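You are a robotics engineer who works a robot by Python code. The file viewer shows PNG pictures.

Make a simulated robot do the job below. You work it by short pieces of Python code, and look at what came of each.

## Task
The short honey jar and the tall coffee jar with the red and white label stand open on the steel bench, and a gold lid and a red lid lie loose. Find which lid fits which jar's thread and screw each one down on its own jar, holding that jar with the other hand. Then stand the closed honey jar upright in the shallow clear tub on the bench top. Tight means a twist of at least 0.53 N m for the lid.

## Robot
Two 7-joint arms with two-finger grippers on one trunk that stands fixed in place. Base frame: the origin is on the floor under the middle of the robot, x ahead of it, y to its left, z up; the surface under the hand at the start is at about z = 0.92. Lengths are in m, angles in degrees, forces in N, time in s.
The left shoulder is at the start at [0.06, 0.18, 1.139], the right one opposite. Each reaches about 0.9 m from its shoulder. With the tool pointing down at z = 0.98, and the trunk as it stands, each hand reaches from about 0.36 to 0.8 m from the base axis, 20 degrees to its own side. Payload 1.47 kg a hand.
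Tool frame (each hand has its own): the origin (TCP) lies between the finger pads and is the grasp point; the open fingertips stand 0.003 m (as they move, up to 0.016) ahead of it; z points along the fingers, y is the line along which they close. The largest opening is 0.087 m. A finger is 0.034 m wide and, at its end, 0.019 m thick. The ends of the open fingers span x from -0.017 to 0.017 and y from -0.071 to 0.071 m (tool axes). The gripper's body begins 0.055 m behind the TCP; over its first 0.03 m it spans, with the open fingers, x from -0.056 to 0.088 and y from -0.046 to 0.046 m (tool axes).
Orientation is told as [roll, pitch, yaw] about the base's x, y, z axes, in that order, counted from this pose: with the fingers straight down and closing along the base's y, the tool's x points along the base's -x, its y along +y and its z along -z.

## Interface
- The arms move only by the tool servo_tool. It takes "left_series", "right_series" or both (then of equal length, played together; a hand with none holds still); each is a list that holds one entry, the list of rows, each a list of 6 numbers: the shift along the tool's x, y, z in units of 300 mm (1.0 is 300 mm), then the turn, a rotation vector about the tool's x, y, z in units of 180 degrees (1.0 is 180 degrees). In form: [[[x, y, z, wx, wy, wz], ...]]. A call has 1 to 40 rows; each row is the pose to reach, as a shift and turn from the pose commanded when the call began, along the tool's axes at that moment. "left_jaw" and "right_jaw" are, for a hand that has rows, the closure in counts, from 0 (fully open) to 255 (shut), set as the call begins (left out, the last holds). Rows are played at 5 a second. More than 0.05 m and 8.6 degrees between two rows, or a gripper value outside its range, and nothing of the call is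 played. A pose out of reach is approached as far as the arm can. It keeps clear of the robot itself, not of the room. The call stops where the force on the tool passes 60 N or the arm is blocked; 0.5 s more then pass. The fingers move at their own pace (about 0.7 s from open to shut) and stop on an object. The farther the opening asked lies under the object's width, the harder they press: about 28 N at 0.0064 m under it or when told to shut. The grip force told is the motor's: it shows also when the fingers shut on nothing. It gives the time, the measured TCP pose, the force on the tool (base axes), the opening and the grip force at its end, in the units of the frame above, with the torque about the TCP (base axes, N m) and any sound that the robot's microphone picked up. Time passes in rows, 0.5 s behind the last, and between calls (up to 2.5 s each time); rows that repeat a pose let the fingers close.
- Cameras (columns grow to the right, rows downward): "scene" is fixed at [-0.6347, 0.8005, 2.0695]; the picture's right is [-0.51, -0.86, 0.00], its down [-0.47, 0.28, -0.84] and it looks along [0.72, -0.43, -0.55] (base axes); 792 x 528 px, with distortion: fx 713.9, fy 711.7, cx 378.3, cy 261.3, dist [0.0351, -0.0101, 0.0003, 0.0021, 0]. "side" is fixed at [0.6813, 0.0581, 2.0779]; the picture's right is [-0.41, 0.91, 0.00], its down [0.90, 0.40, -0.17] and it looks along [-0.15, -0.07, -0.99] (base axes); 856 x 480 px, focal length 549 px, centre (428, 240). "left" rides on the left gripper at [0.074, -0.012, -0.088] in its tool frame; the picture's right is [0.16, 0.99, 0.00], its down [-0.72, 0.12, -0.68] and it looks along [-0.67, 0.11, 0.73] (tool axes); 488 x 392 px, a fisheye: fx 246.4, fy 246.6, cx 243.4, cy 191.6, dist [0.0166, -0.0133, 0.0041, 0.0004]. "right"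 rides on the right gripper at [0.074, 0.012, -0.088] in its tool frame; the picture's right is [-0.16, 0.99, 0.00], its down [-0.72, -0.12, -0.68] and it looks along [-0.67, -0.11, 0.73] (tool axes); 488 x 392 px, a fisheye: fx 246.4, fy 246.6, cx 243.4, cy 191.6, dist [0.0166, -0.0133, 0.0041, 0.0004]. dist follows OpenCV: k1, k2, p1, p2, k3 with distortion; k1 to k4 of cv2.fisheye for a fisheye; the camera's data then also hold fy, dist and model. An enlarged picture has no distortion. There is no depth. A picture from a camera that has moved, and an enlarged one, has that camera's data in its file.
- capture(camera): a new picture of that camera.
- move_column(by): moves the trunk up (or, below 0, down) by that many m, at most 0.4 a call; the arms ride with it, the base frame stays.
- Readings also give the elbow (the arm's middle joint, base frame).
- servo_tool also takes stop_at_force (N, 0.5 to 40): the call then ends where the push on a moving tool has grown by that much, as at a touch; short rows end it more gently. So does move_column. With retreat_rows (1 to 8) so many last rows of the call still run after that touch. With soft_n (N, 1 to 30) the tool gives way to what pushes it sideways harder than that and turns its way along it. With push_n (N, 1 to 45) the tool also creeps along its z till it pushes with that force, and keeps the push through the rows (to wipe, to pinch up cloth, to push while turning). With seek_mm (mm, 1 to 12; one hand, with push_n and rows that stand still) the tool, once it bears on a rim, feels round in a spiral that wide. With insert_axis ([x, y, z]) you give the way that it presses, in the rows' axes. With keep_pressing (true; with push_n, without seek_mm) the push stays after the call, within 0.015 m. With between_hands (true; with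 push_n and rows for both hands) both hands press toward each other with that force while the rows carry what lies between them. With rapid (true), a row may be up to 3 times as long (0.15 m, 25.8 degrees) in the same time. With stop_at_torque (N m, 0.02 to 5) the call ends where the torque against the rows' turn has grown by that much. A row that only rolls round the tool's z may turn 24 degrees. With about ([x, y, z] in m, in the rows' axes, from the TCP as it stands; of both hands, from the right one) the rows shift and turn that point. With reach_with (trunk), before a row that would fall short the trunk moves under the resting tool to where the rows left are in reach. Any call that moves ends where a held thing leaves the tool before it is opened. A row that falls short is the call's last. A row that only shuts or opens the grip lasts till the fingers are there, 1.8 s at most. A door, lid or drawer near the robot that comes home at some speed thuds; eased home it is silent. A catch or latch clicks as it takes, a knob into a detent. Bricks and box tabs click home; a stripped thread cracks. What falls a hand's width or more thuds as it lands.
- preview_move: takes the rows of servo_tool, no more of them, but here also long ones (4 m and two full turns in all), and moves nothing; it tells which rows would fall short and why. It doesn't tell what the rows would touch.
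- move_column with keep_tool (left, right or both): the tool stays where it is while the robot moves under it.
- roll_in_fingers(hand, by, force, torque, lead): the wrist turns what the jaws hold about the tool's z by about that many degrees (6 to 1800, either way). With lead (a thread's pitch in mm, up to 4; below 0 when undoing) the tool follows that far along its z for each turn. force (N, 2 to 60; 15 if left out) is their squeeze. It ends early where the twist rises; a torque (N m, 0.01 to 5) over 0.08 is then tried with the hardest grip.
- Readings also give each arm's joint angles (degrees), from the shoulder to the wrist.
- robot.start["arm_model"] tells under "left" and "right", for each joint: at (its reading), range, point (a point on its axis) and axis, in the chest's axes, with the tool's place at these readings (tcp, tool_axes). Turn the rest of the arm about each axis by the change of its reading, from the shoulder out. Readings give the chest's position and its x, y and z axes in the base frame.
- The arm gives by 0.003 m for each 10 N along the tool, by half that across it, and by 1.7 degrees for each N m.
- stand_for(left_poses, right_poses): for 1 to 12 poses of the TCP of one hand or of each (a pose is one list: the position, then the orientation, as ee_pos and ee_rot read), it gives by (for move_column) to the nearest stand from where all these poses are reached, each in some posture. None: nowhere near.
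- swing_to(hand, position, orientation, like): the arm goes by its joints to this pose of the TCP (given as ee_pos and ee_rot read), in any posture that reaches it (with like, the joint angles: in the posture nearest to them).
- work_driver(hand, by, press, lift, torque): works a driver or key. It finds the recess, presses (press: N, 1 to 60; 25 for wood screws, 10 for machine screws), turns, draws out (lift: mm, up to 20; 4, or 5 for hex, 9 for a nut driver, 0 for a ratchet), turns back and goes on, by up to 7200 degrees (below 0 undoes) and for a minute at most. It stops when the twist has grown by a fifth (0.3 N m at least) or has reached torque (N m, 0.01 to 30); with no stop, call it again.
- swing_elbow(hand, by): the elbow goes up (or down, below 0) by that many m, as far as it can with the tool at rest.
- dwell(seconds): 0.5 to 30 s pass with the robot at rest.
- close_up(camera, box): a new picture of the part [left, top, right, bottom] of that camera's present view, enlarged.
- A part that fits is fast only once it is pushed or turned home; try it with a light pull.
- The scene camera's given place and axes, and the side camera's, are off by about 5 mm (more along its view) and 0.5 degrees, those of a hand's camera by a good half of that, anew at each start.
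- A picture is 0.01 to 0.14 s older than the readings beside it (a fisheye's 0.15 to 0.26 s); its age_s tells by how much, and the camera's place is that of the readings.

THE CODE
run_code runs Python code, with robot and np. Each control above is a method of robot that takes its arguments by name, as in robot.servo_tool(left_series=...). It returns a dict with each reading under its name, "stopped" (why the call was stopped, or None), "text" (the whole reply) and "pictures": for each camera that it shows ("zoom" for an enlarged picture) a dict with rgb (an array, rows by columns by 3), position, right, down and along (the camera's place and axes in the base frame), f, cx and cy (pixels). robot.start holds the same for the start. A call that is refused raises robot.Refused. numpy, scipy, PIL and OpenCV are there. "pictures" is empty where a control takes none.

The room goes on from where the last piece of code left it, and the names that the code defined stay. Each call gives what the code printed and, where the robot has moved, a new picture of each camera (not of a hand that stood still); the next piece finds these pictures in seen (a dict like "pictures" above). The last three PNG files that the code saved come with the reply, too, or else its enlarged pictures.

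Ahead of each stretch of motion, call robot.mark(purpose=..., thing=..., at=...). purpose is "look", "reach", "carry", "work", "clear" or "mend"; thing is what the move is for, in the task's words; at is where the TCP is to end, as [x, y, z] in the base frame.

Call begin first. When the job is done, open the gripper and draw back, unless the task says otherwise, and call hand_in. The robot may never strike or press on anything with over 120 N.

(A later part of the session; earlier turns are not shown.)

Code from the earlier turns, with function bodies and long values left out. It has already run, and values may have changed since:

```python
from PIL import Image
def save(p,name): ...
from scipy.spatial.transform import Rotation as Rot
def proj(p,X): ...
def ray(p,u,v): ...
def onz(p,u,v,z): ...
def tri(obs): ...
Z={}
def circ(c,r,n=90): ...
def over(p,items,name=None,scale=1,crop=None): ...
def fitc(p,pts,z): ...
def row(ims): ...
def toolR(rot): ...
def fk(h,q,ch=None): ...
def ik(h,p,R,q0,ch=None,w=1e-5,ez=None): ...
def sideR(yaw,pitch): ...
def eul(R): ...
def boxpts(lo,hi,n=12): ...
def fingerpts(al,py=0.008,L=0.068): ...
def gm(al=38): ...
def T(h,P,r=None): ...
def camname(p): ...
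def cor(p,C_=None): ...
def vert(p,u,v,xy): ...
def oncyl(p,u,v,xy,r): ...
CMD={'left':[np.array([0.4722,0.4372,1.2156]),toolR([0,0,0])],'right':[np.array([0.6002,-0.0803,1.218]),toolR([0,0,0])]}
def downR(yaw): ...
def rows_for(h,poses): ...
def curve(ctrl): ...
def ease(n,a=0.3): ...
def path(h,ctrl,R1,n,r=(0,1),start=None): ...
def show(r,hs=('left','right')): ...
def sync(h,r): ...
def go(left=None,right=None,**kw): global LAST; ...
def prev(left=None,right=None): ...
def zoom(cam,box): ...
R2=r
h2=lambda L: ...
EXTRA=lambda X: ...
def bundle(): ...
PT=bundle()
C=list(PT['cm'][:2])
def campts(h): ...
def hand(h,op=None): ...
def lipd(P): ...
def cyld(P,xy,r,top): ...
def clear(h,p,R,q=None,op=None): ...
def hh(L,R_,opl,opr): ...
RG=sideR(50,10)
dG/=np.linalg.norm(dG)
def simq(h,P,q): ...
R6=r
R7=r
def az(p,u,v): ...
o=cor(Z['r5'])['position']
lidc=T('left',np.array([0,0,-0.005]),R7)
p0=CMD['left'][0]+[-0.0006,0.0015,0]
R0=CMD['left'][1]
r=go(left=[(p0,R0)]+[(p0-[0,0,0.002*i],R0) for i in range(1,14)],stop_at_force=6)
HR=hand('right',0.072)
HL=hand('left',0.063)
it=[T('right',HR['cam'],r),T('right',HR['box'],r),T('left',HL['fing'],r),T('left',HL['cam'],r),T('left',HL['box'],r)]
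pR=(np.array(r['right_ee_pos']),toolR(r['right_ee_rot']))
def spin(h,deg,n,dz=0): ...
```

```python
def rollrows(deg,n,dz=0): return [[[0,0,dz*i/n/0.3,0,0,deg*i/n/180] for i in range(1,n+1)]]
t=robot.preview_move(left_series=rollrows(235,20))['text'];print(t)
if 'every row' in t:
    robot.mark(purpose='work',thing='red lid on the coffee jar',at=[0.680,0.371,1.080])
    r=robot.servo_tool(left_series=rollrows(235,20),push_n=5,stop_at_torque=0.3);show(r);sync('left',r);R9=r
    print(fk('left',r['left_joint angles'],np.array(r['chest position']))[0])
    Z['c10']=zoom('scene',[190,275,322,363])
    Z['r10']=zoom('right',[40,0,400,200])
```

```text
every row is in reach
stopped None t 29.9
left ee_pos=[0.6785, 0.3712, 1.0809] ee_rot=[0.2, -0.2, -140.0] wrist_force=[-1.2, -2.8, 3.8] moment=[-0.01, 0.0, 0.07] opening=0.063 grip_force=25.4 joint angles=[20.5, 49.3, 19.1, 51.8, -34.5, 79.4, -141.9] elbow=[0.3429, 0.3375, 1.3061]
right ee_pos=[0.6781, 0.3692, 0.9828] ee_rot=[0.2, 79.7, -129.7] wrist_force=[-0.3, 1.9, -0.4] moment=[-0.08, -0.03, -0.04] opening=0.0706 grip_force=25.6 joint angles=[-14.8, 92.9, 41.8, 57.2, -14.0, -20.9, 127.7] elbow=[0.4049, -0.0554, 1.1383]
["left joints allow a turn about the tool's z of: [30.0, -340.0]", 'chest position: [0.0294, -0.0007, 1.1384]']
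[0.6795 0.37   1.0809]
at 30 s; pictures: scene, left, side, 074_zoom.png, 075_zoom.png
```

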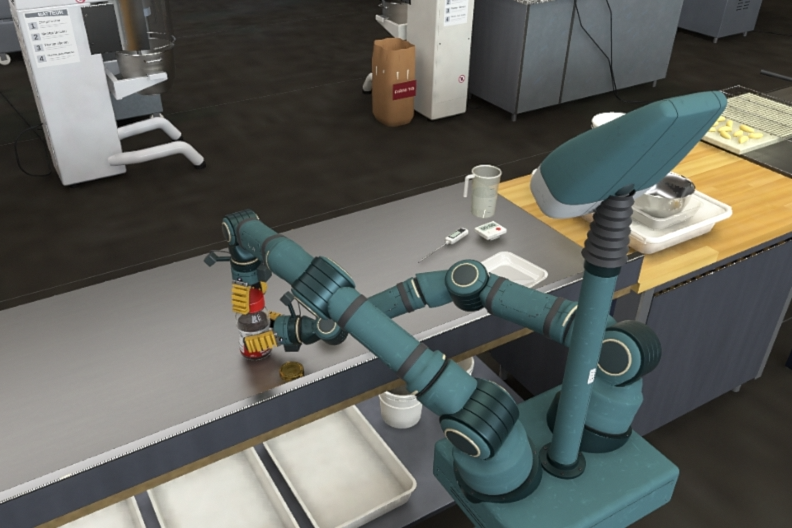

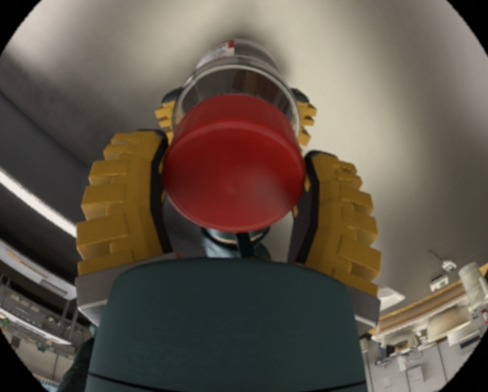

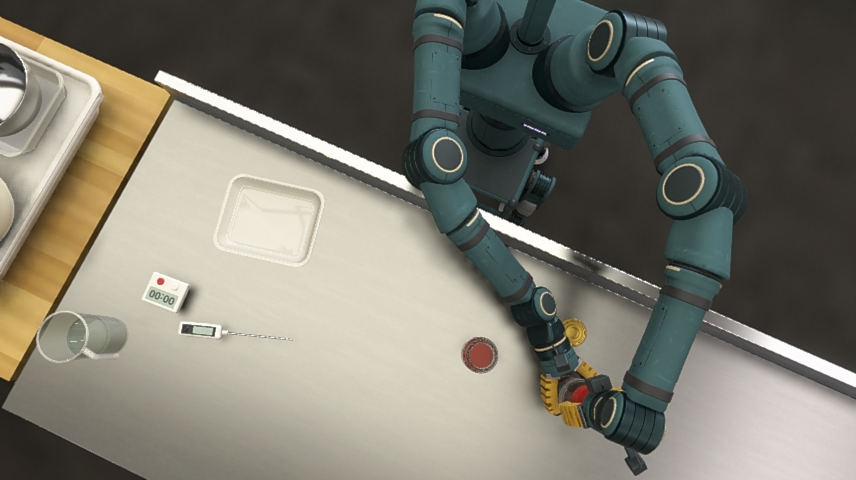

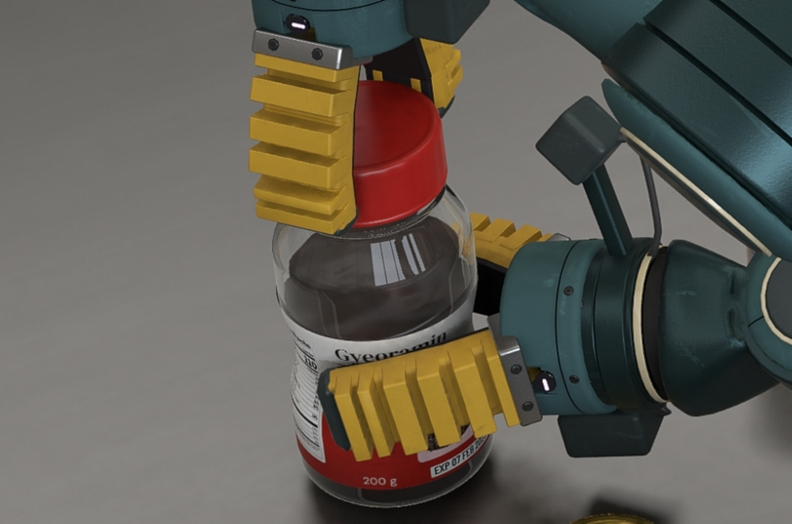

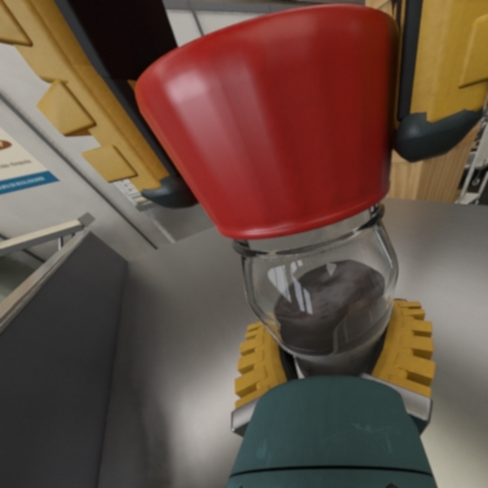

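```python
r=robot.roll_in_fingers(hand='left',by=360,force=26,torque=0.7,lead=3.5);show(r);sync('left',r);R10=r
print({k:v for k,v in r.items() if not k.startswith(('left_','right_')) and k not in('text','pictures')})
print(fk('left',r['left_joint angles'],np.array(r['chest position']))[0])
Z['c11']=zoom('scene',[190,275,322,363])
Z['r11']=zoom('right',[40,0,400,200])
```

```text
stopped the grip shut on nothing t 62.9
left ee_pos=[0.6965, 0.386, 1.0872] ee_rot=[0.1, 0.0, 119.9] wrist_force=[-0.7, -0.3, -1.0] moment=[0.0, -0.02, -0.03] opening=0.0 grip_force=16.1 joint angles=[4.7, 55.2, -24.7, 39.4, 1.1, 81.6, 101.6] elbow=[0.3754, 0.2785, 1.2908]
right ee_pos=[0.6785, 0.3688, 0.9824] ee_rot=[-0.1, 79.8, -129.9] wrist_force=[-0.6, 0.5, 0.4] moment=[0.01, 0.04, -0.03] opening=0.0 grip_force=18.4 joint angles=[-14.3, 93.2, 42.7, 57.2, -14.8, -20.8, 127.4] elbow=[0.4029, -0.0577, 1.1365]
['chest position: [0.0297, -0.0004, 1.1384]', 'fingers rolled: 160.0', 'strokes: 4', 'stopped: the grip shut on nothing']
{'stopped': 'the grip shut on nothing', 'time': 62.9, 'trunk travel left (down, up)': [-0.137, 0.093], 'chest position': [0.0297, -0.0004, 1.1384], 'chest axes': [[1.0, 0.0, 0.0], [0.0, 1.0, 0.0], [0.0, 0.0, 1.0]], 'fingers rolled': 160.0, 'strokes': 4}
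[0.6962 0.3855 1.0879]
at 63 s; pictures: scene, right, left, side, 078_zoom.png, 079_zoom.png
```

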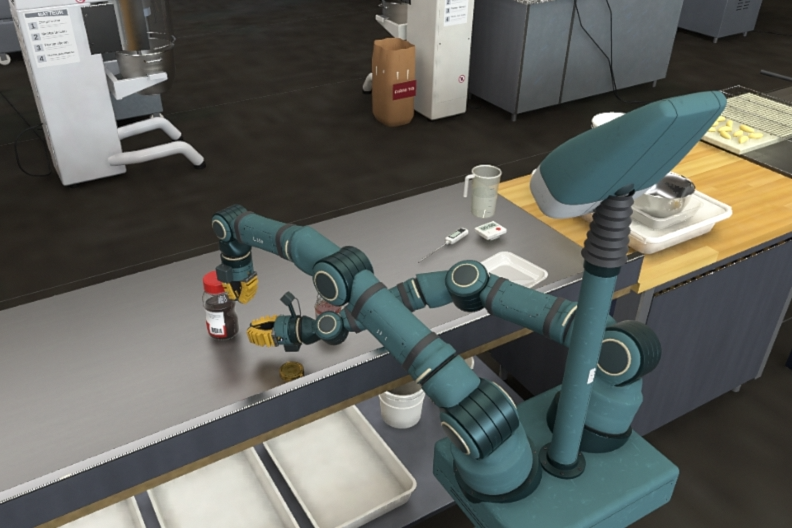

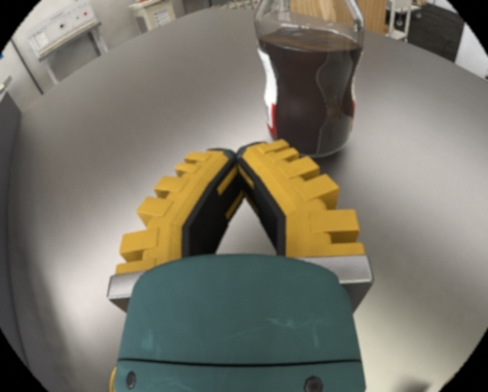

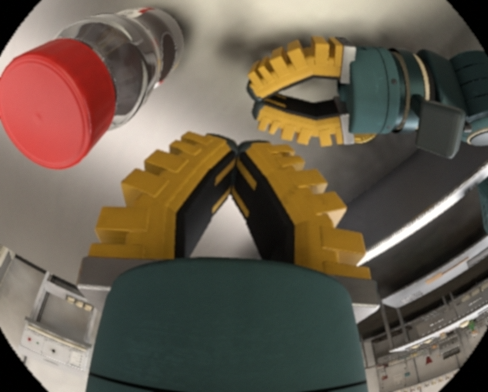

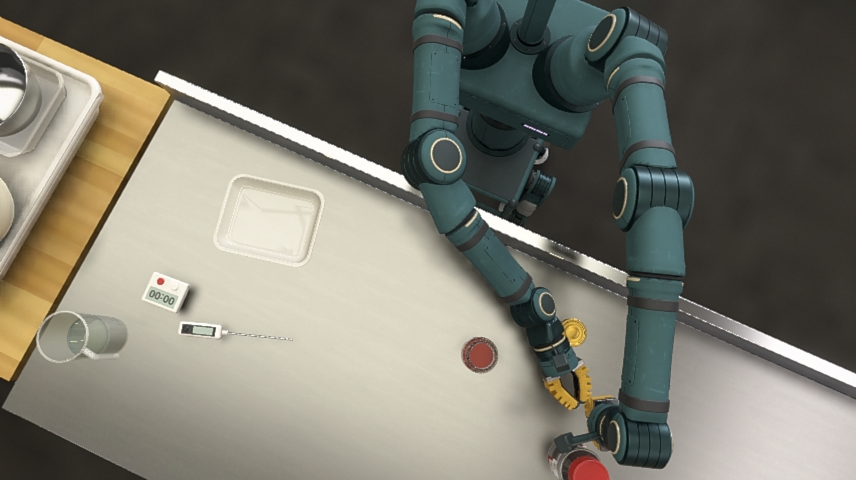

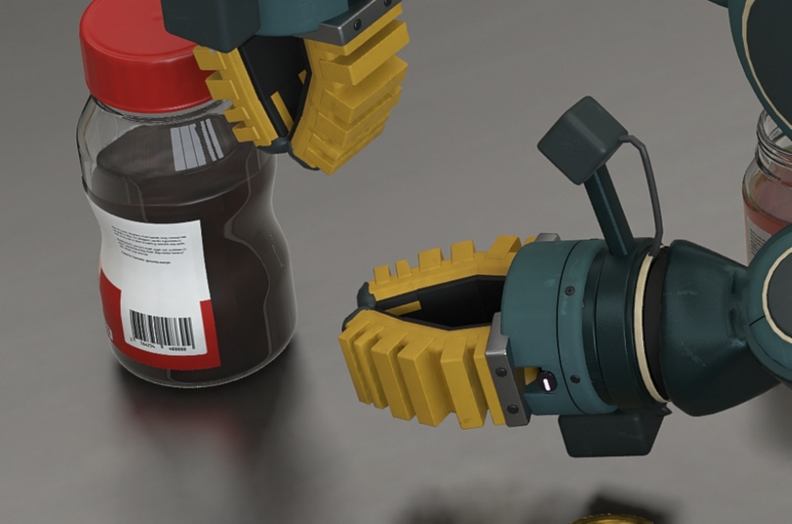

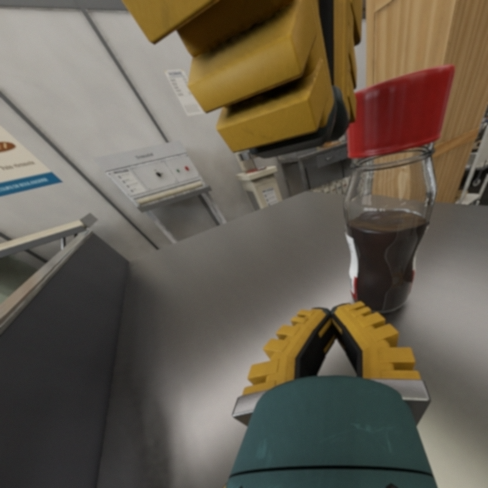

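```python
Z['c12']=zoom('scene',[160,258,292,350])
Z['s12']=zoom('side',[510,400,652,480])
Z['l12']=zoom('left',[0,20,150,180])
Z['r12']=zoom('right',[230,0,400,170])
def ontool(h,rr,p,u,v,x=0.017):
    p=cor(p);R=toolR(rr[h+'_ee_rot']);o=R.T@(p['position']-rr[h+'_ee_pos']);d=R.T@ray(p,u,v)
    return o+d*(x-o[0])/d[0]
for u,v in h2([(676,190),(552,197),(470,210),(312,293),(262,205)]): print('jar grip',ontool('right',R6,Z['l8'],u,v))
for u,v in h2([(676,171),(550,177),(410,221),(325,272)]): print('jar grip back of pad',ontool('right',R6,Z['l8'],u,v))
for u,v in h2([(232,665),(193,515),(195,350),(225,275),(712,700),(750,570),(753,420),(735,345)]): print('lid grip back of pad',ontool('left',R2,Z['l4'],u,v))
save(Z['c12'],'a.png');save(Z['s12'],'b.png');Image.fromarray(row([Z['l12']['rgb'],Z['r12']['rgb']]).astype(np.uint8)).save('c.png')
```

```text
jar grip [ 0.017   0.0164 -0.0511]
jar grip [ 0.017   0.0267 -0.0344]
jar grip [ 0.017   0.0328 -0.0223]
jar grip [0.017  0.0388 0.008 ]
jar grip [0.017  0.053  0.0061]
jar grip back of pad [ 0.017   0.0186 -0.0524]
jar grip back of pad [ 0.017   0.0291 -0.0356]
jar grip back of pad [ 0.017   0.0373 -0.0131]
jar grip back of pad [0.017  0.0399 0.0039]
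lid grip back of pad [ 0.017  -0.0178 -0.0542]
lid grip back of pad [ 0.017  -0.0243 -0.0405]
lid grip back of pad [ 0.017  -0.0302 -0.0182]
lid grip back of pad [ 0.017  -0.0308 -0.0034]
lid grip back of pad [ 0.017   0.0182 -0.0538]
lid grip back of pad [ 0.017   0.0246 -0.0402]
lid grip back of pad [ 0.017   0.0305 -0.0181]
lid grip back of pad [ 0.017   0.0318 -0.0032]
at 63 s; pictures: a.png, b.png, c.png
```

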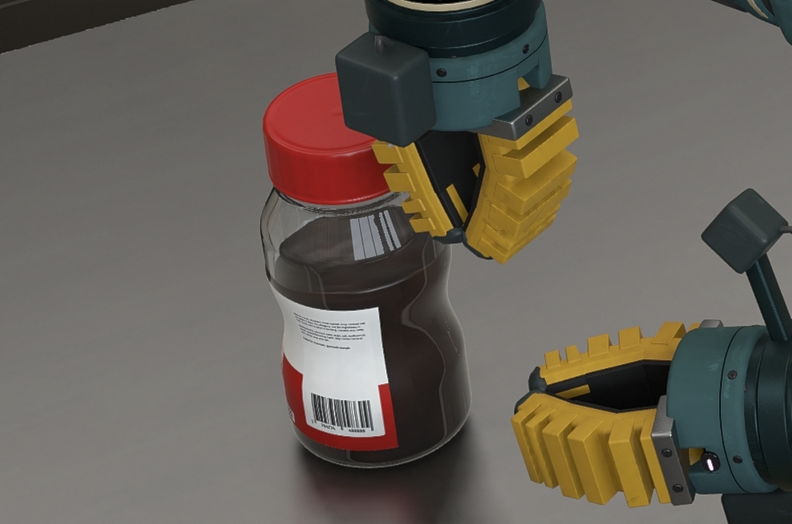

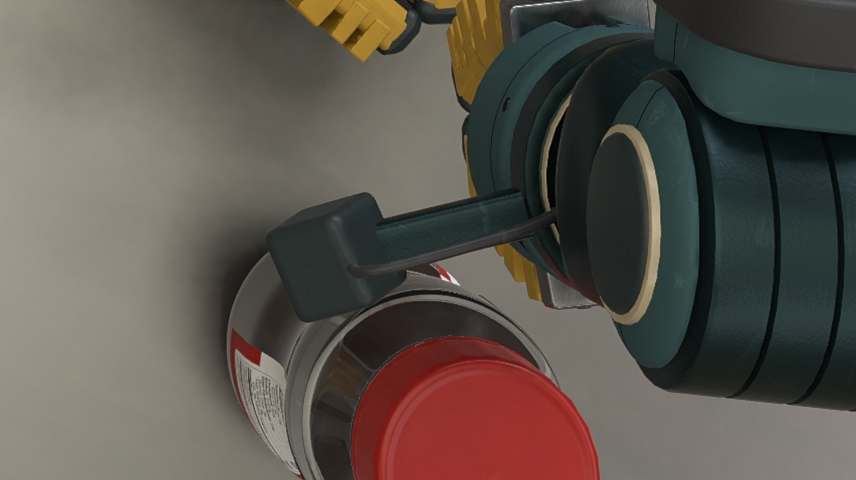

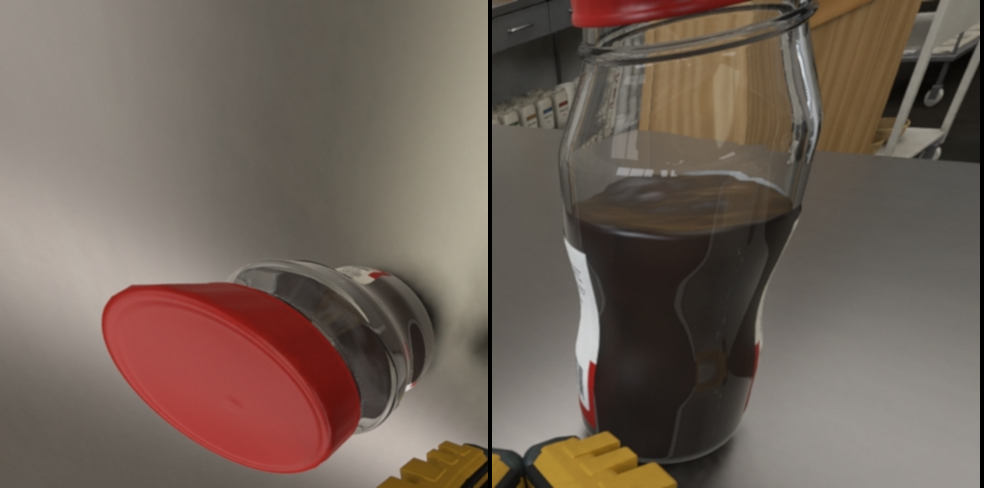

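```python
X,e=tri([(cor(Z['c12']),331,113),(cor(Z['l12']),236,403),(cor(Z['s12']),489,471)]);print(X,e)
print(fitc(cor(Z['s12']),[(377,470),(485,358),(599,470),(570,392),(410,390)],1.084))
J=np.array([X[0],X[1]])
def azon(p,u,v,xy,r):
    z=oncyl(p,u,v,xy,r);P=onz(cor(p),u,v,z);return np.degrees(np.arctan2(*(P[:2]-xy)[::-1])),z
print('barcode now',azon(Z['c12'],342,412,J,0.040),'start',azon(Z['s2'],331,318,C,0.040))
over(cor(Z['c12']),[circ(list(J)+[1.0845],0.031),circ(list(J)+[0.926],0.038)],'a.png',2,(200,0,600,524))
def leanR(yaw,lean): return downR(yaw)@Rot.from_rotvec([0,-np.radians(lean),0]).as_matrix()
print(leanR(18,25)[:,2])
qL=np.array(R10['left_joint angles'])
for yaw in (-20,0,18):
  for lean in (15,20,25,30,35):
    R=leanR(yaw,lean);p=np.r_[J,1.074];q,e=ik('left',p,R,qL);print(yaw,lean,np.round(q),round(e,4))
```

```text
[0.793  0.4152 1.0866] [array([4.8, 1. ]), array([1.7, 1.8]), array([3.1, 7.5])]
(array([0.7925, 0.4151, 0.0317]), array([ 0.4, -0.4, -0.6,  0.9, -0.4]))
barcode now (np.float64(141.50618247375408), np.float64(0.9561158019561353)) start (np.float64(-87.04922150202944), np.float64(0.9586366656032337))
[ 0.4019  0.1306 -0.9063]
-20 15 [ 14.  69. -14.  12.   3.  78. -40.] 0.0311
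-20 20 [ 15.  69. -13.  12.   6.  75. -41.] 0.0204
-20 25 [ 17.  69. -11.  12.   8.  73. -43.] 0.0099
-20 30 [ 18.  67.  -2.  16.   4.  68. -44.] 0.0
-20 35 [ 23.  59.  11.  33.  -5.  55. -44.] 0.0
0 15 [ 13.  69. -18.  12.   3.  76. -19.] 0.0241
0 20 [ 13.  69. -17.  12.   4.  73. -20.] 0.0109
0 25 [ 14.  64.  -7.  22.  -5.  64. -19.] 0.0
0 30 [ 17.  57.   2.  38. -13.  51. -17.] 0.0
0 35 [ 20.  53.   8.  47. -18.  42. -14.] 0.0
18 15 [ 11.  70. -22.  12.   1.  76.   0.] 0.022
18 20 [ 11.  70. -21.  12.   1.  72.   0.] 0.008
18 25 [ 11.  62. -11.  28. -11.  60.   3.] 0.0
18 30 [ 12.  56.  -6.  41. -18.  48.   7.] 0.0
18 35 [ 13.  52.  -4.  50. -24.  38.  12.] 0.0
at 63 s; pictures: a.png
```

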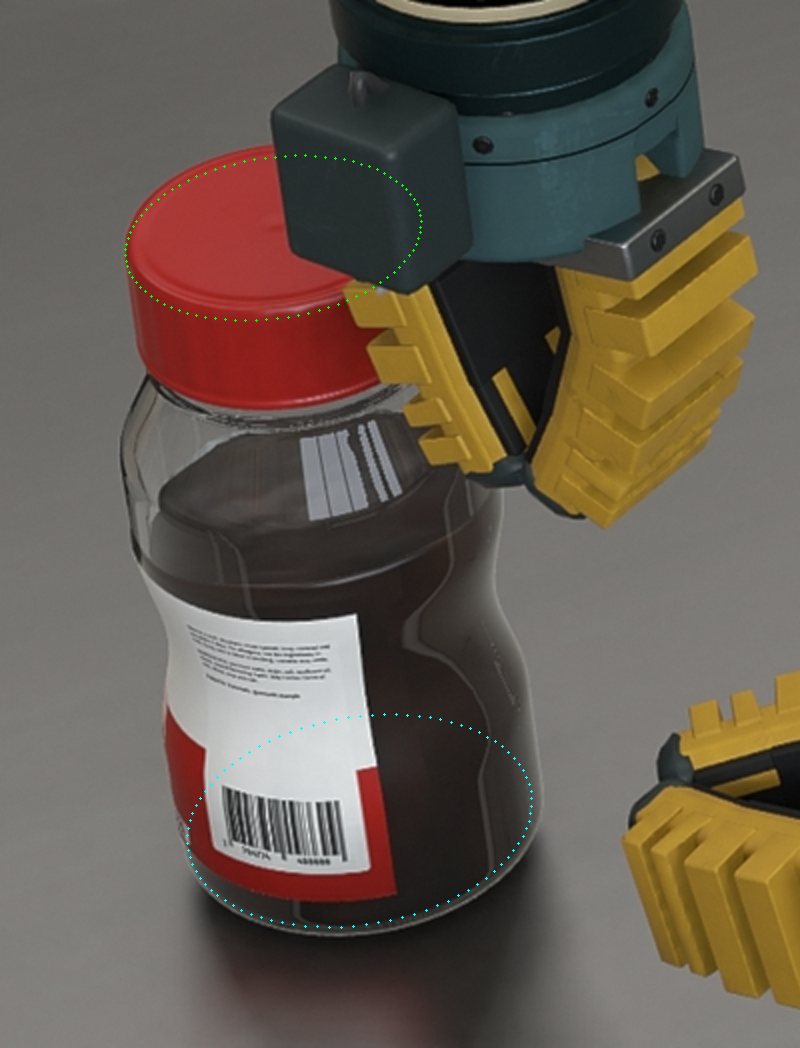

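```python
def best(h,r):
    return 0.5*(np.array(r[h+'_ee_pos'])+fk(h,r[h+'_joint angles'],np.array(r['chest position']))[0])
def sync(h,r): CMD[h]=[best(h,r),toolR(r[h+'_ee_rot'])]
sync('left',R10);print(best('right',R10),CMD['right'][0])
J=np.array([0.7928,0.4152]);RL=leanR(3,28);pJ=np.r_[J,1.079]
p0=CMD['left'][0];pre=pJ-0.045*RL[:,2]+[0,0,0.005]
PA=path('left',[p0+[0,0,0.07],pre+[-0.025,-0.005,0.035],pre],RL,24,r=(0.05,0.97))
pB=CMD['right'][0]-0.028*dG+[0,0,0.02]
PB=path('right',[pB],RG,8)
print(max(np.degrees(Rot.from_matrix(a[1].T@b[1]).magnitude()) for a,b in zip(PA,PA[1:])))
for i,(p,R) in enumerate(PA):
    P=np.concatenate(list(hand('left',0.02 if i<8 else None).values()))@R.T+p
    print(i,p,round(cyld(P,J,0.033,1.087).min(),3),hh((p,R),PB[min(i,7)],0.02 if i<8 else None,None))
print(clear('right',pB,RG,simq('right',PB,R10['right_joint angles'])[-1]))
prev(left=PA+[(pJ,RL)])
```

```text
[0.6783 0.3681 0.9828] [0.6771 0.3683 0.9829]
7.545446433930783
0 [0.6964 0.3857 1.0886] 0.034 (0.055, 'fing', 'cam')
1 [0.6964 0.3857 1.0907] 0.034 (0.059, 'fing', 'cam')
2 [0.6964 0.3858 1.094 ] 0.035 (0.063, 'fing', 'cam')
3 [0.6965 0.3858 1.0984] 0.036 (0.068, 'fing', 'cam')
4 [0.6968 0.3859 1.104 ] 0.038 (0.073, 'fing', 'cam')
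5 [0.6972 0.3861 1.1107] 0.039 (0.078, 'fing', 'cam')
6 [0.698  0.3865 1.1185] 0.041 (0.084, 'fing', 'cam')
7 [0.6993 0.3871 1.127 ] 0.044 (0.089, 'fing', 'cam')
8 [0.7012 0.388  1.1354] 0.054 (0.084, 'fing', 'cam')
9 [0.704  0.3893 1.1435] 0.063 (0.096, 'fing', 'cam')
10 [0.7081 0.3912 1.1508] 0.071 (0.106, 'cam', 'cam')
11 [0.7142 0.394  1.1562] 0.077 (0.106, 'cam', 'cam')
12 [0.7218 0.3975 1.1582] 0.079 (0.106, 'cam', 'cam')
13 [0.7297 0.401  1.1574] 0.078 (0.104, 'cam', 'cam')
14 [0.7374 0.4041 1.155 ] 0.075 (0.102, 'cam', 'cam')
15 [0.7447 0.4067 1.1512] 0.071 (0.1, 'cam', 'cam')
16 [0.7514 0.4089 1.1463] 0.065 (0.097, 'cam', 'cam')
17 [0.7571 0.4106 1.1411] 0.06 (0.096, 'cam', 'cam')
18 [0.7617 0.4118 1.1364] 0.055 (0.098, 'cam', 'cam')
19 [0.7652 0.4127 1.1322] 0.05 (0.101, 'cam', 'cam')
20 [0.7679 0.4133 1.1288] 0.046 (0.104, 'cam', 'cam')
21 [0.7699 0.4137 1.1262] 0.044 (0.105, 'cam', 'cam')
22 [0.7711 0.414  1.1245] 0.042 (0.104, 'cam', 'cam')
23 [0.7717 0.4141 1.1237] 0.041 (0.104, 'cam', 'cam')
{'bench': 0.04, 'lip': 0.089, 'honey': 0.058, 'coffee': 0.019, 'gold': 0.031, 'arm-lip': 0.031, 'arm-honey': 0.053}
every row is in reach
at 63 s; pictures: scene, side
```

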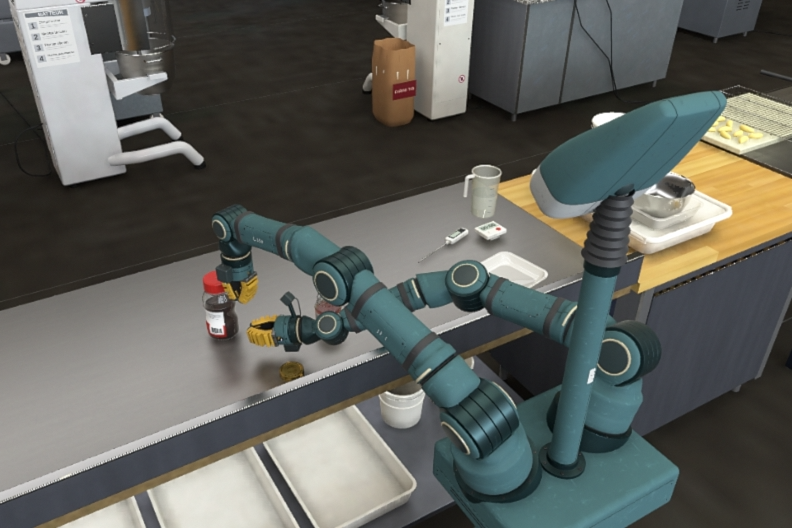

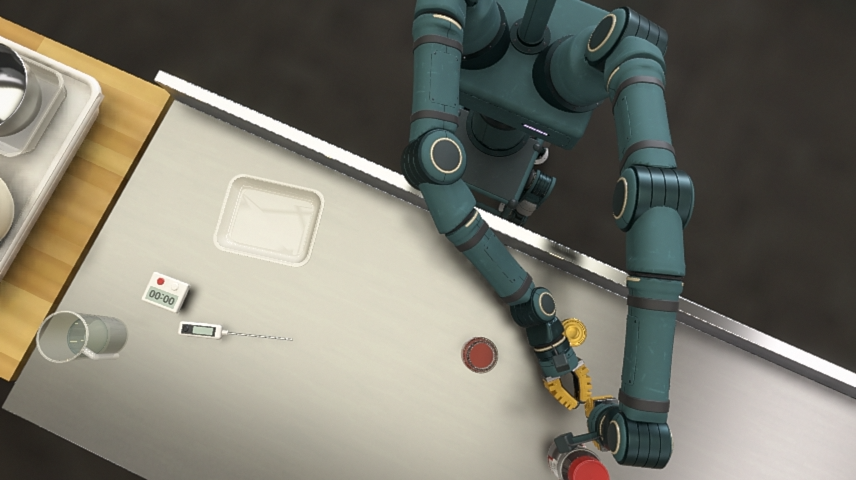

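```python
print(hh((np.array(C+[1.079]),RL),(pB,RG),0.063,None),hh((np.array(C+[1.079]),RL),(pB,RG),None,None),min(hh((np.array(C+[1.079]),downR(y)),(pB,RG),None,None) for y in range(-70,70,10)))
robot.mark(purpose='mend',thing='coffee jar',at=[float(v) for v in pJ])
r=go(left=PA[:8],right=PB,right_jaw=0)
if not r['stopped']: r=go(left=PA[8:],left_jaw=0)
Z['l13']=zoom('left',[140,30,330,200]);print(best('left',r),pre)
over(cor(Z['l13']),[circ(list(J)+[1.085],0.031)],'a.png',1);
```

```text
(0.035, 'fing', 'cam') (0.026, 'fing', 'cam') (0.019, 'fing', 'cam')
stopped None t 65.3
left ee_pos=[0.6985, 0.3885, 1.1284] ee_rot=[-5.4, -5.3, 93.2] wrist_force=[0.3, -0.7, 0.6] moment=[0.0, 0.0, -0.01] opening=0.0 grip_force=16.5 joint angles=[1.7, 49.3, -23.0, 45.3, -6.2, 75.4, 77.6] elbow=[0.3618, 0.274, 1.3294]
right ee_pos=[0.6606, 0.3472, 1.0023] ee_rot=[0.1, 79.9, -129.8] wrist_force=[-0.3, -0.5, 0.3] moment=[0.01, 0.01, 0.0] opening=0.0869 grip_force=0.1 joint angles=[-11.5, 87.0, 41.1, 68.7, -10.6, -25.8, 125.6] elbow=[0.4135, -0.084, 1.1654]
["left joints allow a turn about the tool's z of: [260.0, -100.0]", "right joints allow a turn about the tool's z of: [130.0, -360.0]", 'chest position: [0.0296, -0.0004, 1.1384]']
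stopped None t 68.8
left ee_pos=[0.7731, 0.4138, 1.1244] ee_rot=[-0.1, -27.8, 3.2] wrist_force=[-0.3, -0.6, -0.2] moment=[-0.01, -0.03, -0.01] opening=0.087 grip_force=0.1 joint angles=[14.1, 51.0, -1.4, 41.0, -12.5, 55.8, -12.4] elbow=[0.3563, 0.318, 1.3023]
right ee_pos=[0.6606, 0.3472, 1.0023] ee_rot=[0.1, 79.9, -129.8] wrist_force=[0.1, -0.6, 0.8] moment=[-0.04, 0.01, -0.01] opening=0.0869 grip_force=0.1 joint angles=[-11.5, 87.0, 41.1, 68.7, -10.6, -25.8, 125.6] elbow=[0.4132, -0.0839, 1.162]
["left joints allow a turn about the tool's z of: [170.0, -200.0]", 'chest position: [0.0296, -0.0004, 1.1384]']
[0.7725 0.4138 1.1245] [0.7717 0.4141 1.1237]
at 69 s; pictures: scene, right, left, side, a.png
```

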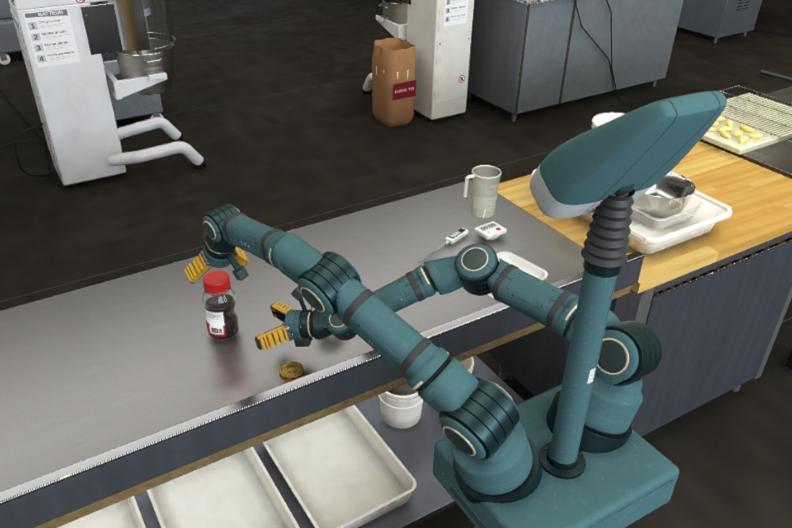

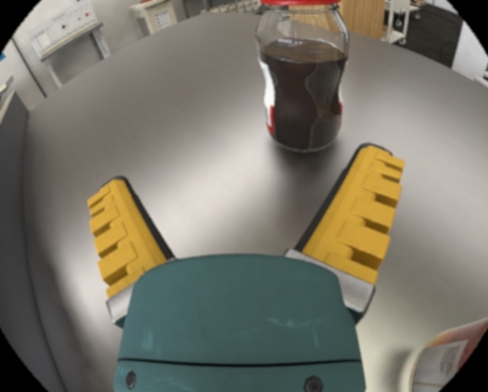

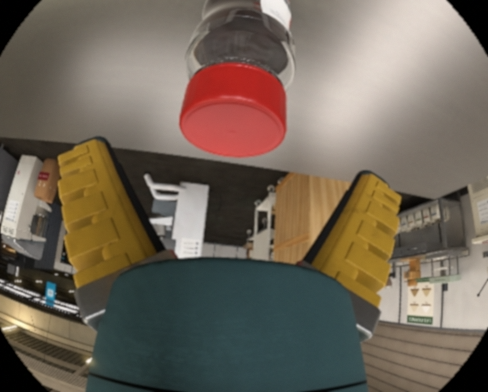

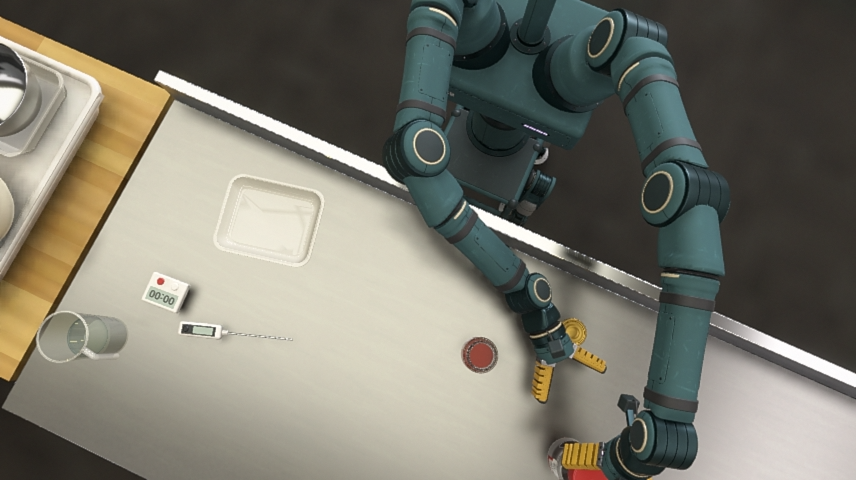

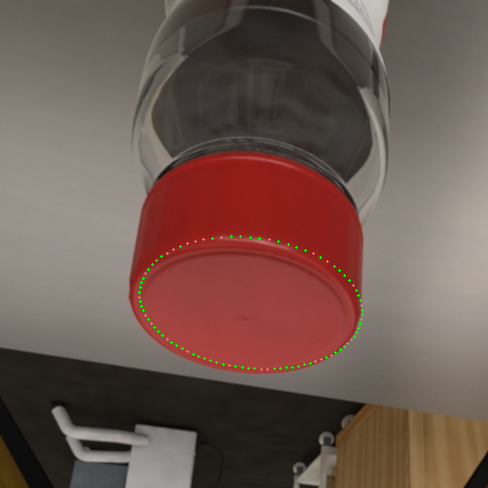

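```python
r=go(left=path('left',[pJ],RL,5))
r=go(left=[(pJ,RL)],left_jaw=255)
if abs(r['left_opening']-0.063)<0.003:
    r=go(left=path('left',[pJ+[0,0,0.008],pJ+[-0.006,-0.002,0.012]],RL,3)+[(pJ+[-0.006,-0.002,0.012],RL)])
Z['c13']=zoom('scene',[160,250,292,350]);
```

```text
stopped None t 70.3
left ee_pos=[0.792, 0.4146, 1.0786] ee_rot=[-0.1, -27.8, 3.3] wrist_force=[1.2, 0.3, 0.1] moment=[0.02, 0.03, 0.0] opening=0.087 grip_force=0.1 joint angles=[15.1, 58.6, -1.2, 33.4, -12.1, 55.6, -13.3] elbow=[0.3794, 0.314, 1.2558]
right ee_pos=[0.6608, 0.3472, 1.0022] ee_rot=[0.1, 79.9, -129.8] wrist_force=[-0.2, -0.7, -0.8] moment=[-0.01, 0.02, -0.03] opening=0.0869 grip_force=0.1 joint angles=[-11.5, 87.0, 41.1, 68.7, -10.6, -25.8, 125.6] elbow=[0.4115, -0.0829, 1.1606]
["left joints allow a turn about the tool's z of: [170.0, -200.0]", 'chest position: [0.0298, -0.0004, 1.1384]']
stopped None t 71.7
left ee_pos=[0.7933, 0.4133, 1.0781] ee_rot=[0.2, -27.9, 3.0] wrist_force=[-0.3, 0.2, 0.6] moment=[0.13, 0.11, -0.02] opening=0.0639 grip_force=26.2 joint angles=[15.0, 58.2, -1.3, 34.6, -12.3, 54.7, -13.2] elbow=[0.3779, 0.3133, 1.2578]
right ee_pos=[0.6606, 0.3472, 1.0023] ee_rot=[0.1, 79.9, -129.8] wrist_force=[-0.5, 0.0, 0.4] moment=[-0.02, 0.01, -0.01] opening=0.0869 grip_force=0.0 joint angles=[-11.5, 87.0, 41.1, 68.7, -10.6, -25.8, 125.6] elbow=[0.4138, -0.085, 1.1623]
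["left joints allow a turn about the tool's z of: [170.0, -200.0]", 'chest position: [0.0296, -0.0004, 1.1384]']
stopped None t 72.8
left ee_pos=[0.7864, 0.413, 1.0896] ee_rot=[-0.1, -28.2, 3.3] wrist_force=[-0.6, 0.3, -4.7] moment=[-0.03, 0.03, 0.0] opening=0.0634 grip_force=26.3 joint angles=[14.7, 55.6, -1.3, 37.7, -12.2, 54.2, -12.8] elbow=[0.3732, 0.3181, 1.2741]
right ee_pos=[0.6609, 0.3474, 1.002] ee_rot=[0.0, 79.9, -129.9] wrist_force=[-0.8, 0.4, -0.2] moment=[0.04, -0.03, 0.02] opening=0.0869 grip_force=0.2 joint angles=[-11.5, 87.0, 41.1, 68.7, -10.6, -25.8, 125.6] elbow=[0.4138, -0.085, 1.1623]
["left joints allow a turn about the tool's z of: [170.0, -200.0]", 'chest position: [0.0298, -0.0002, 1.139]']
at 73 s; pictures: scene, left, side, 094_zoom.png
```

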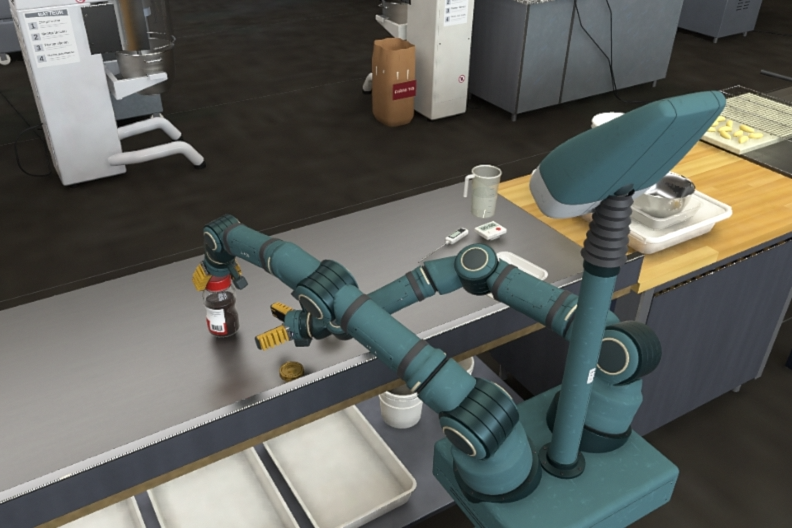

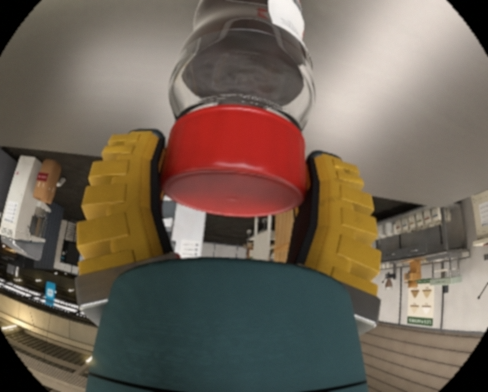

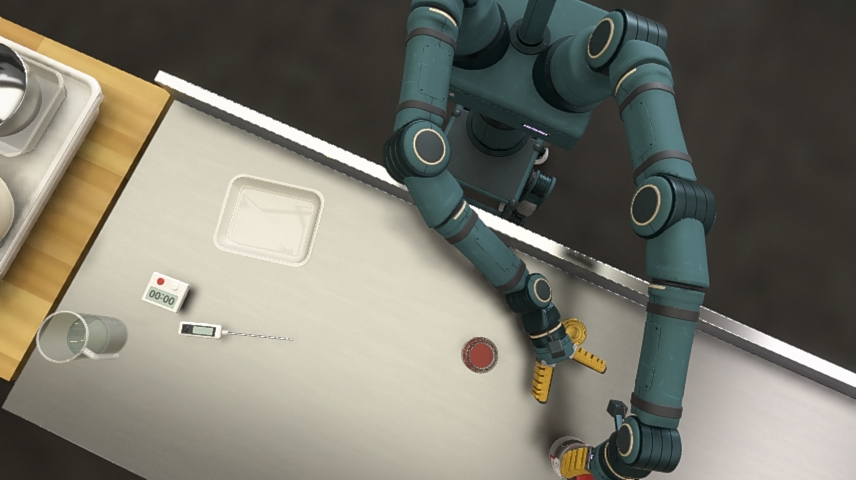

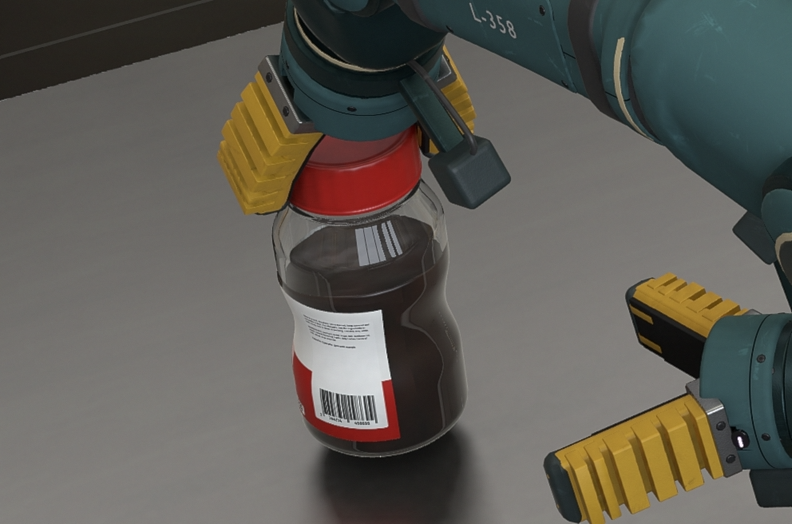

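```python
RL2=leanR(14,28);pH=np.array(C+[1.079])
d=hh((pH,RL2),(pB,RG),None,None);print(d)
if d[0]<0.018: RL2=RL
robot.mark(purpose='mend',thing='coffee jar',at=[float(v) for v in pH])
r=go(left=path('left',[pH+[0.05,0.025,0.016],pH+[0.004,0.003,0.014],pH+[0,0,0.005]],RL2,12))
if not r['stopped']:
    r=go(left=[(pH+[0,0,0.005-0.0015*i],RL2) for i in range(1,8)],stop_at_force=4)
Z['c14']=zoom('scene',[190,265,322,370]);print(best('left',r))
over(cor(Z['c14']),[circ(C+[1.085],0.031),circ(C+[0.926],0.039)],'a.png',2,(200,0,600,524));
```

```text
(0.033, 'fing', 'cam')
stopped None t 75.4
left ee_pos=[0.681, 0.371, 1.0835] ee_rot=[0.2, -27.8, 13.9] wrist_force=[-0.1, -0.9, -5.7] moment=[0.08, -0.01, 0.0] opening=0.0634 grip_force=25.8 joint angles=[3.2, 33.6, -13.9, 83.7, -19.3, 31.5, 10.0] elbow=[0.2912, 0.2982, 1.3961]
right ee_pos=[0.661, 0.3474, 1.0018] ee_rot=[0.0, 79.9, -129.9] wrist_force=[0.7, 0.0, -0.4] moment=[0.0, 0.0, -0.01] opening=0.0869 grip_force=0.0 joint angles=[-11.5, 87.0, 41.1, 68.7, -10.6, -25.8, 125.6] elbow=[0.4138, -0.085, 1.1623]
["left joints allow a turn about the tool's z of: [210.0, -210.0]", 'chest position: [0.0299, -0.0003, 1.139]']
stopped stopped in row 7 (left hand): the force on the tool changed by as much as was asked; the commanded pose now lies on the row's line, as far along as the tool got t 77.3
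left ee_pos=[0.6798, 0.371, 1.0783] ee_rot=[0.1, -27.8, 13.9] wrist_force=[-0.6, 0.5, -4.8] moment=[0.0, 0.03, 0.02] opening=0.0638 grip_force=26.4 joint angles=[3.5, 33.9, -14.0, 84.2, -19.3, 30.7, 10.0] elbow=[0.2948, 0.2982, 1.3945]
right ee_pos=[0.6608, 0.3474, 1.0019] ee_rot=[0.0, 79.9, -129.9] wrist_force=[0.2, -0.7, -0.2] moment=[-0.02, 0.02, 0.0] opening=0.0869 grip_force=0.0 joint angles=[-11.5, 87.0, 41.2, 68.7, -10.6, -25.8, 125.6] elbow=[0.4138, -0.085, 1.1623]
["left joints allow a turn about the tool's z of: [210.0, -220.0]", 'chest position: [0.0297, -0.0003, 1.139]', "stopped in row 7 (left hand): the force on the tool changed by as much as was asked; the commanded pose now lies on the row's line, as far along as the tool got"]
[0.6795 0.3712 1.0788]
at 77 s; pictures: scene, left, side, a.png
```

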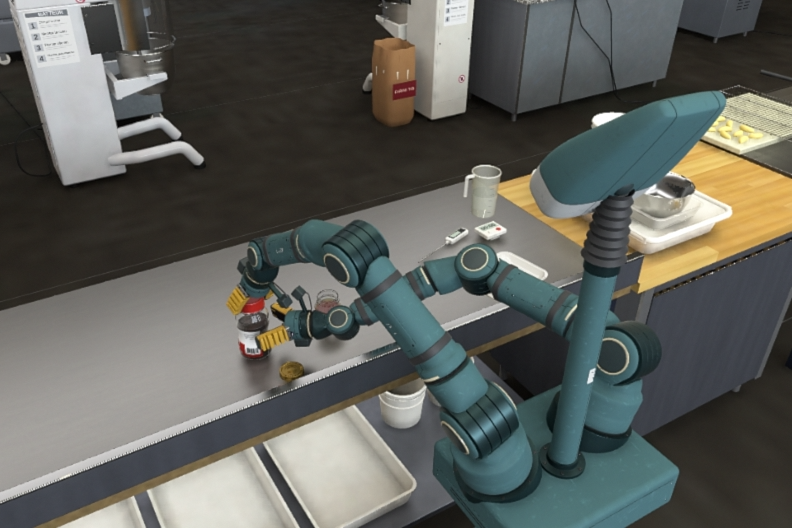

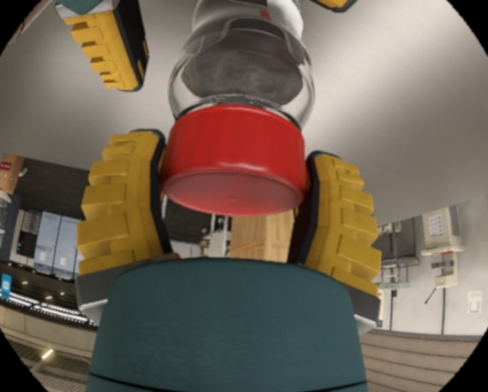

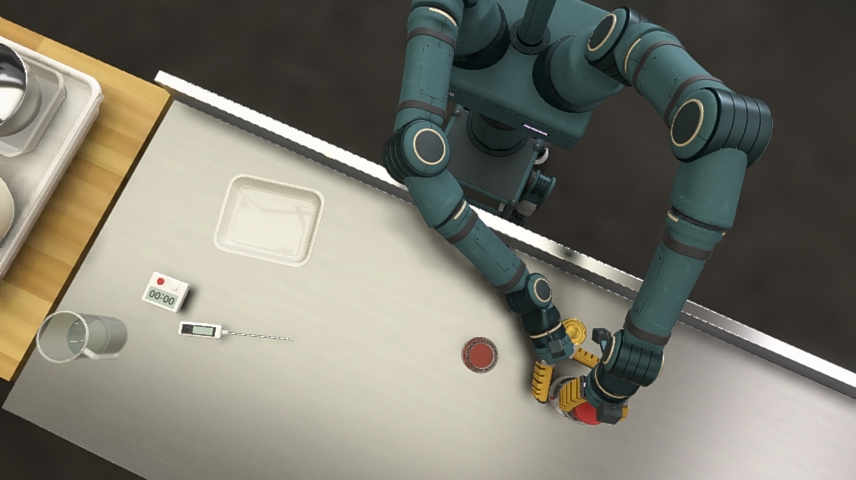

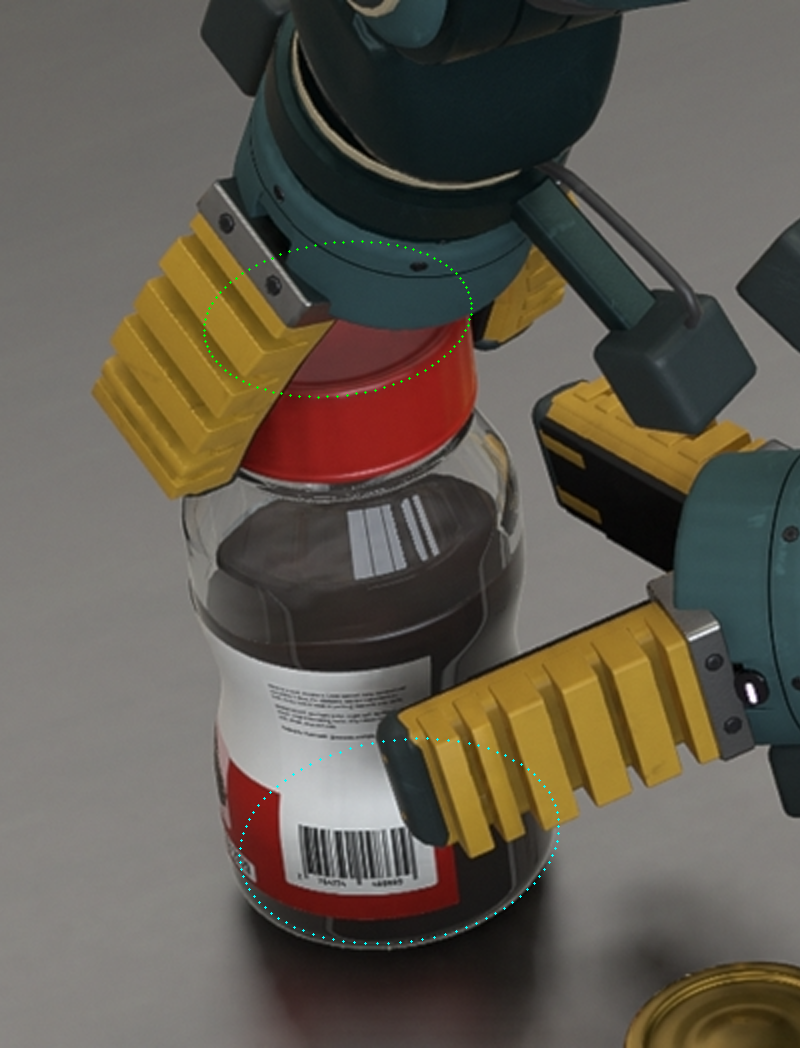

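```python
p0,R0=CMD['left'];p1=p0-[0,0,0.0015]
P=[(p1,R0)]*3+path('left',[[0.6800,0.3708,1.0765]],downR(-60),15,start=(p1,R0))
print(min(hh(x,(pB,RG),None,None) for x in P),max(np.degrees(Rot.from_matrix(a[1].T@b[1]).magnitude()) for a,b in zip(P,P[1:])))
r=go(left=P,left_jaw=0)
Z['c15']=zoom('scene',[190,265,322,370]);Z['l15']=zoom('left',[110,110,370,290]);Z['s15']=zoom('side',[520,350,662,440]);print(best('left',r))
it=[circ(C+[1.085],0.031),circ(C+[0.926],0.039)]
over(cor(Z['c15']),it,'a.png',2,(200,0,600,524));over(cor(Z['s15']),it,'c.png',2,(50,0,650,480))
Image.fromarray(row([Z['l4']['rgb'],Z['l15']['rgb']]).astype(np.uint8)).save('b.png')
```

```text
(0.021, 'fing', 'cam') 7.305694061937143
stopped None t 81.2
left ee_pos=[0.681, 0.3708, 1.0751] ee_rot=[0.1, -0.3, -59.8] wrist_force=[-0.1, -0.1, -0.5] moment=[0.0, 0.02, 0.0] opening=0.0873 grip_force=0.0 joint angles=[15.1, 48.4, 6.3, 52.4, -24.9, 76.3, -65.6] elbow=[0.3444, 0.3216, 1.3132]
right ee_pos=[0.6607, 0.3473, 1.0021] ee_rot=[0.1, 79.9, -129.8] wrist_force=[0.8, -0.2, -0.9] moment=[-0.02, 0.02, 0.03] opening=0.0869 grip_force=0.1 joint angles=[-11.5, 87.0, 41.2, 68.7, -10.6, -25.8, 125.6] elbow=[0.4138, -0.085, 1.1623]
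["left joints allow a turn about the tool's z of: [110.0, -260.0]", 'chest position: [0.0296, -0.0003, 1.139]']
[0.6806 0.3707 1.0764]
at 81 s; pictures: scene, left, side, a.png, c.png, b.png
```

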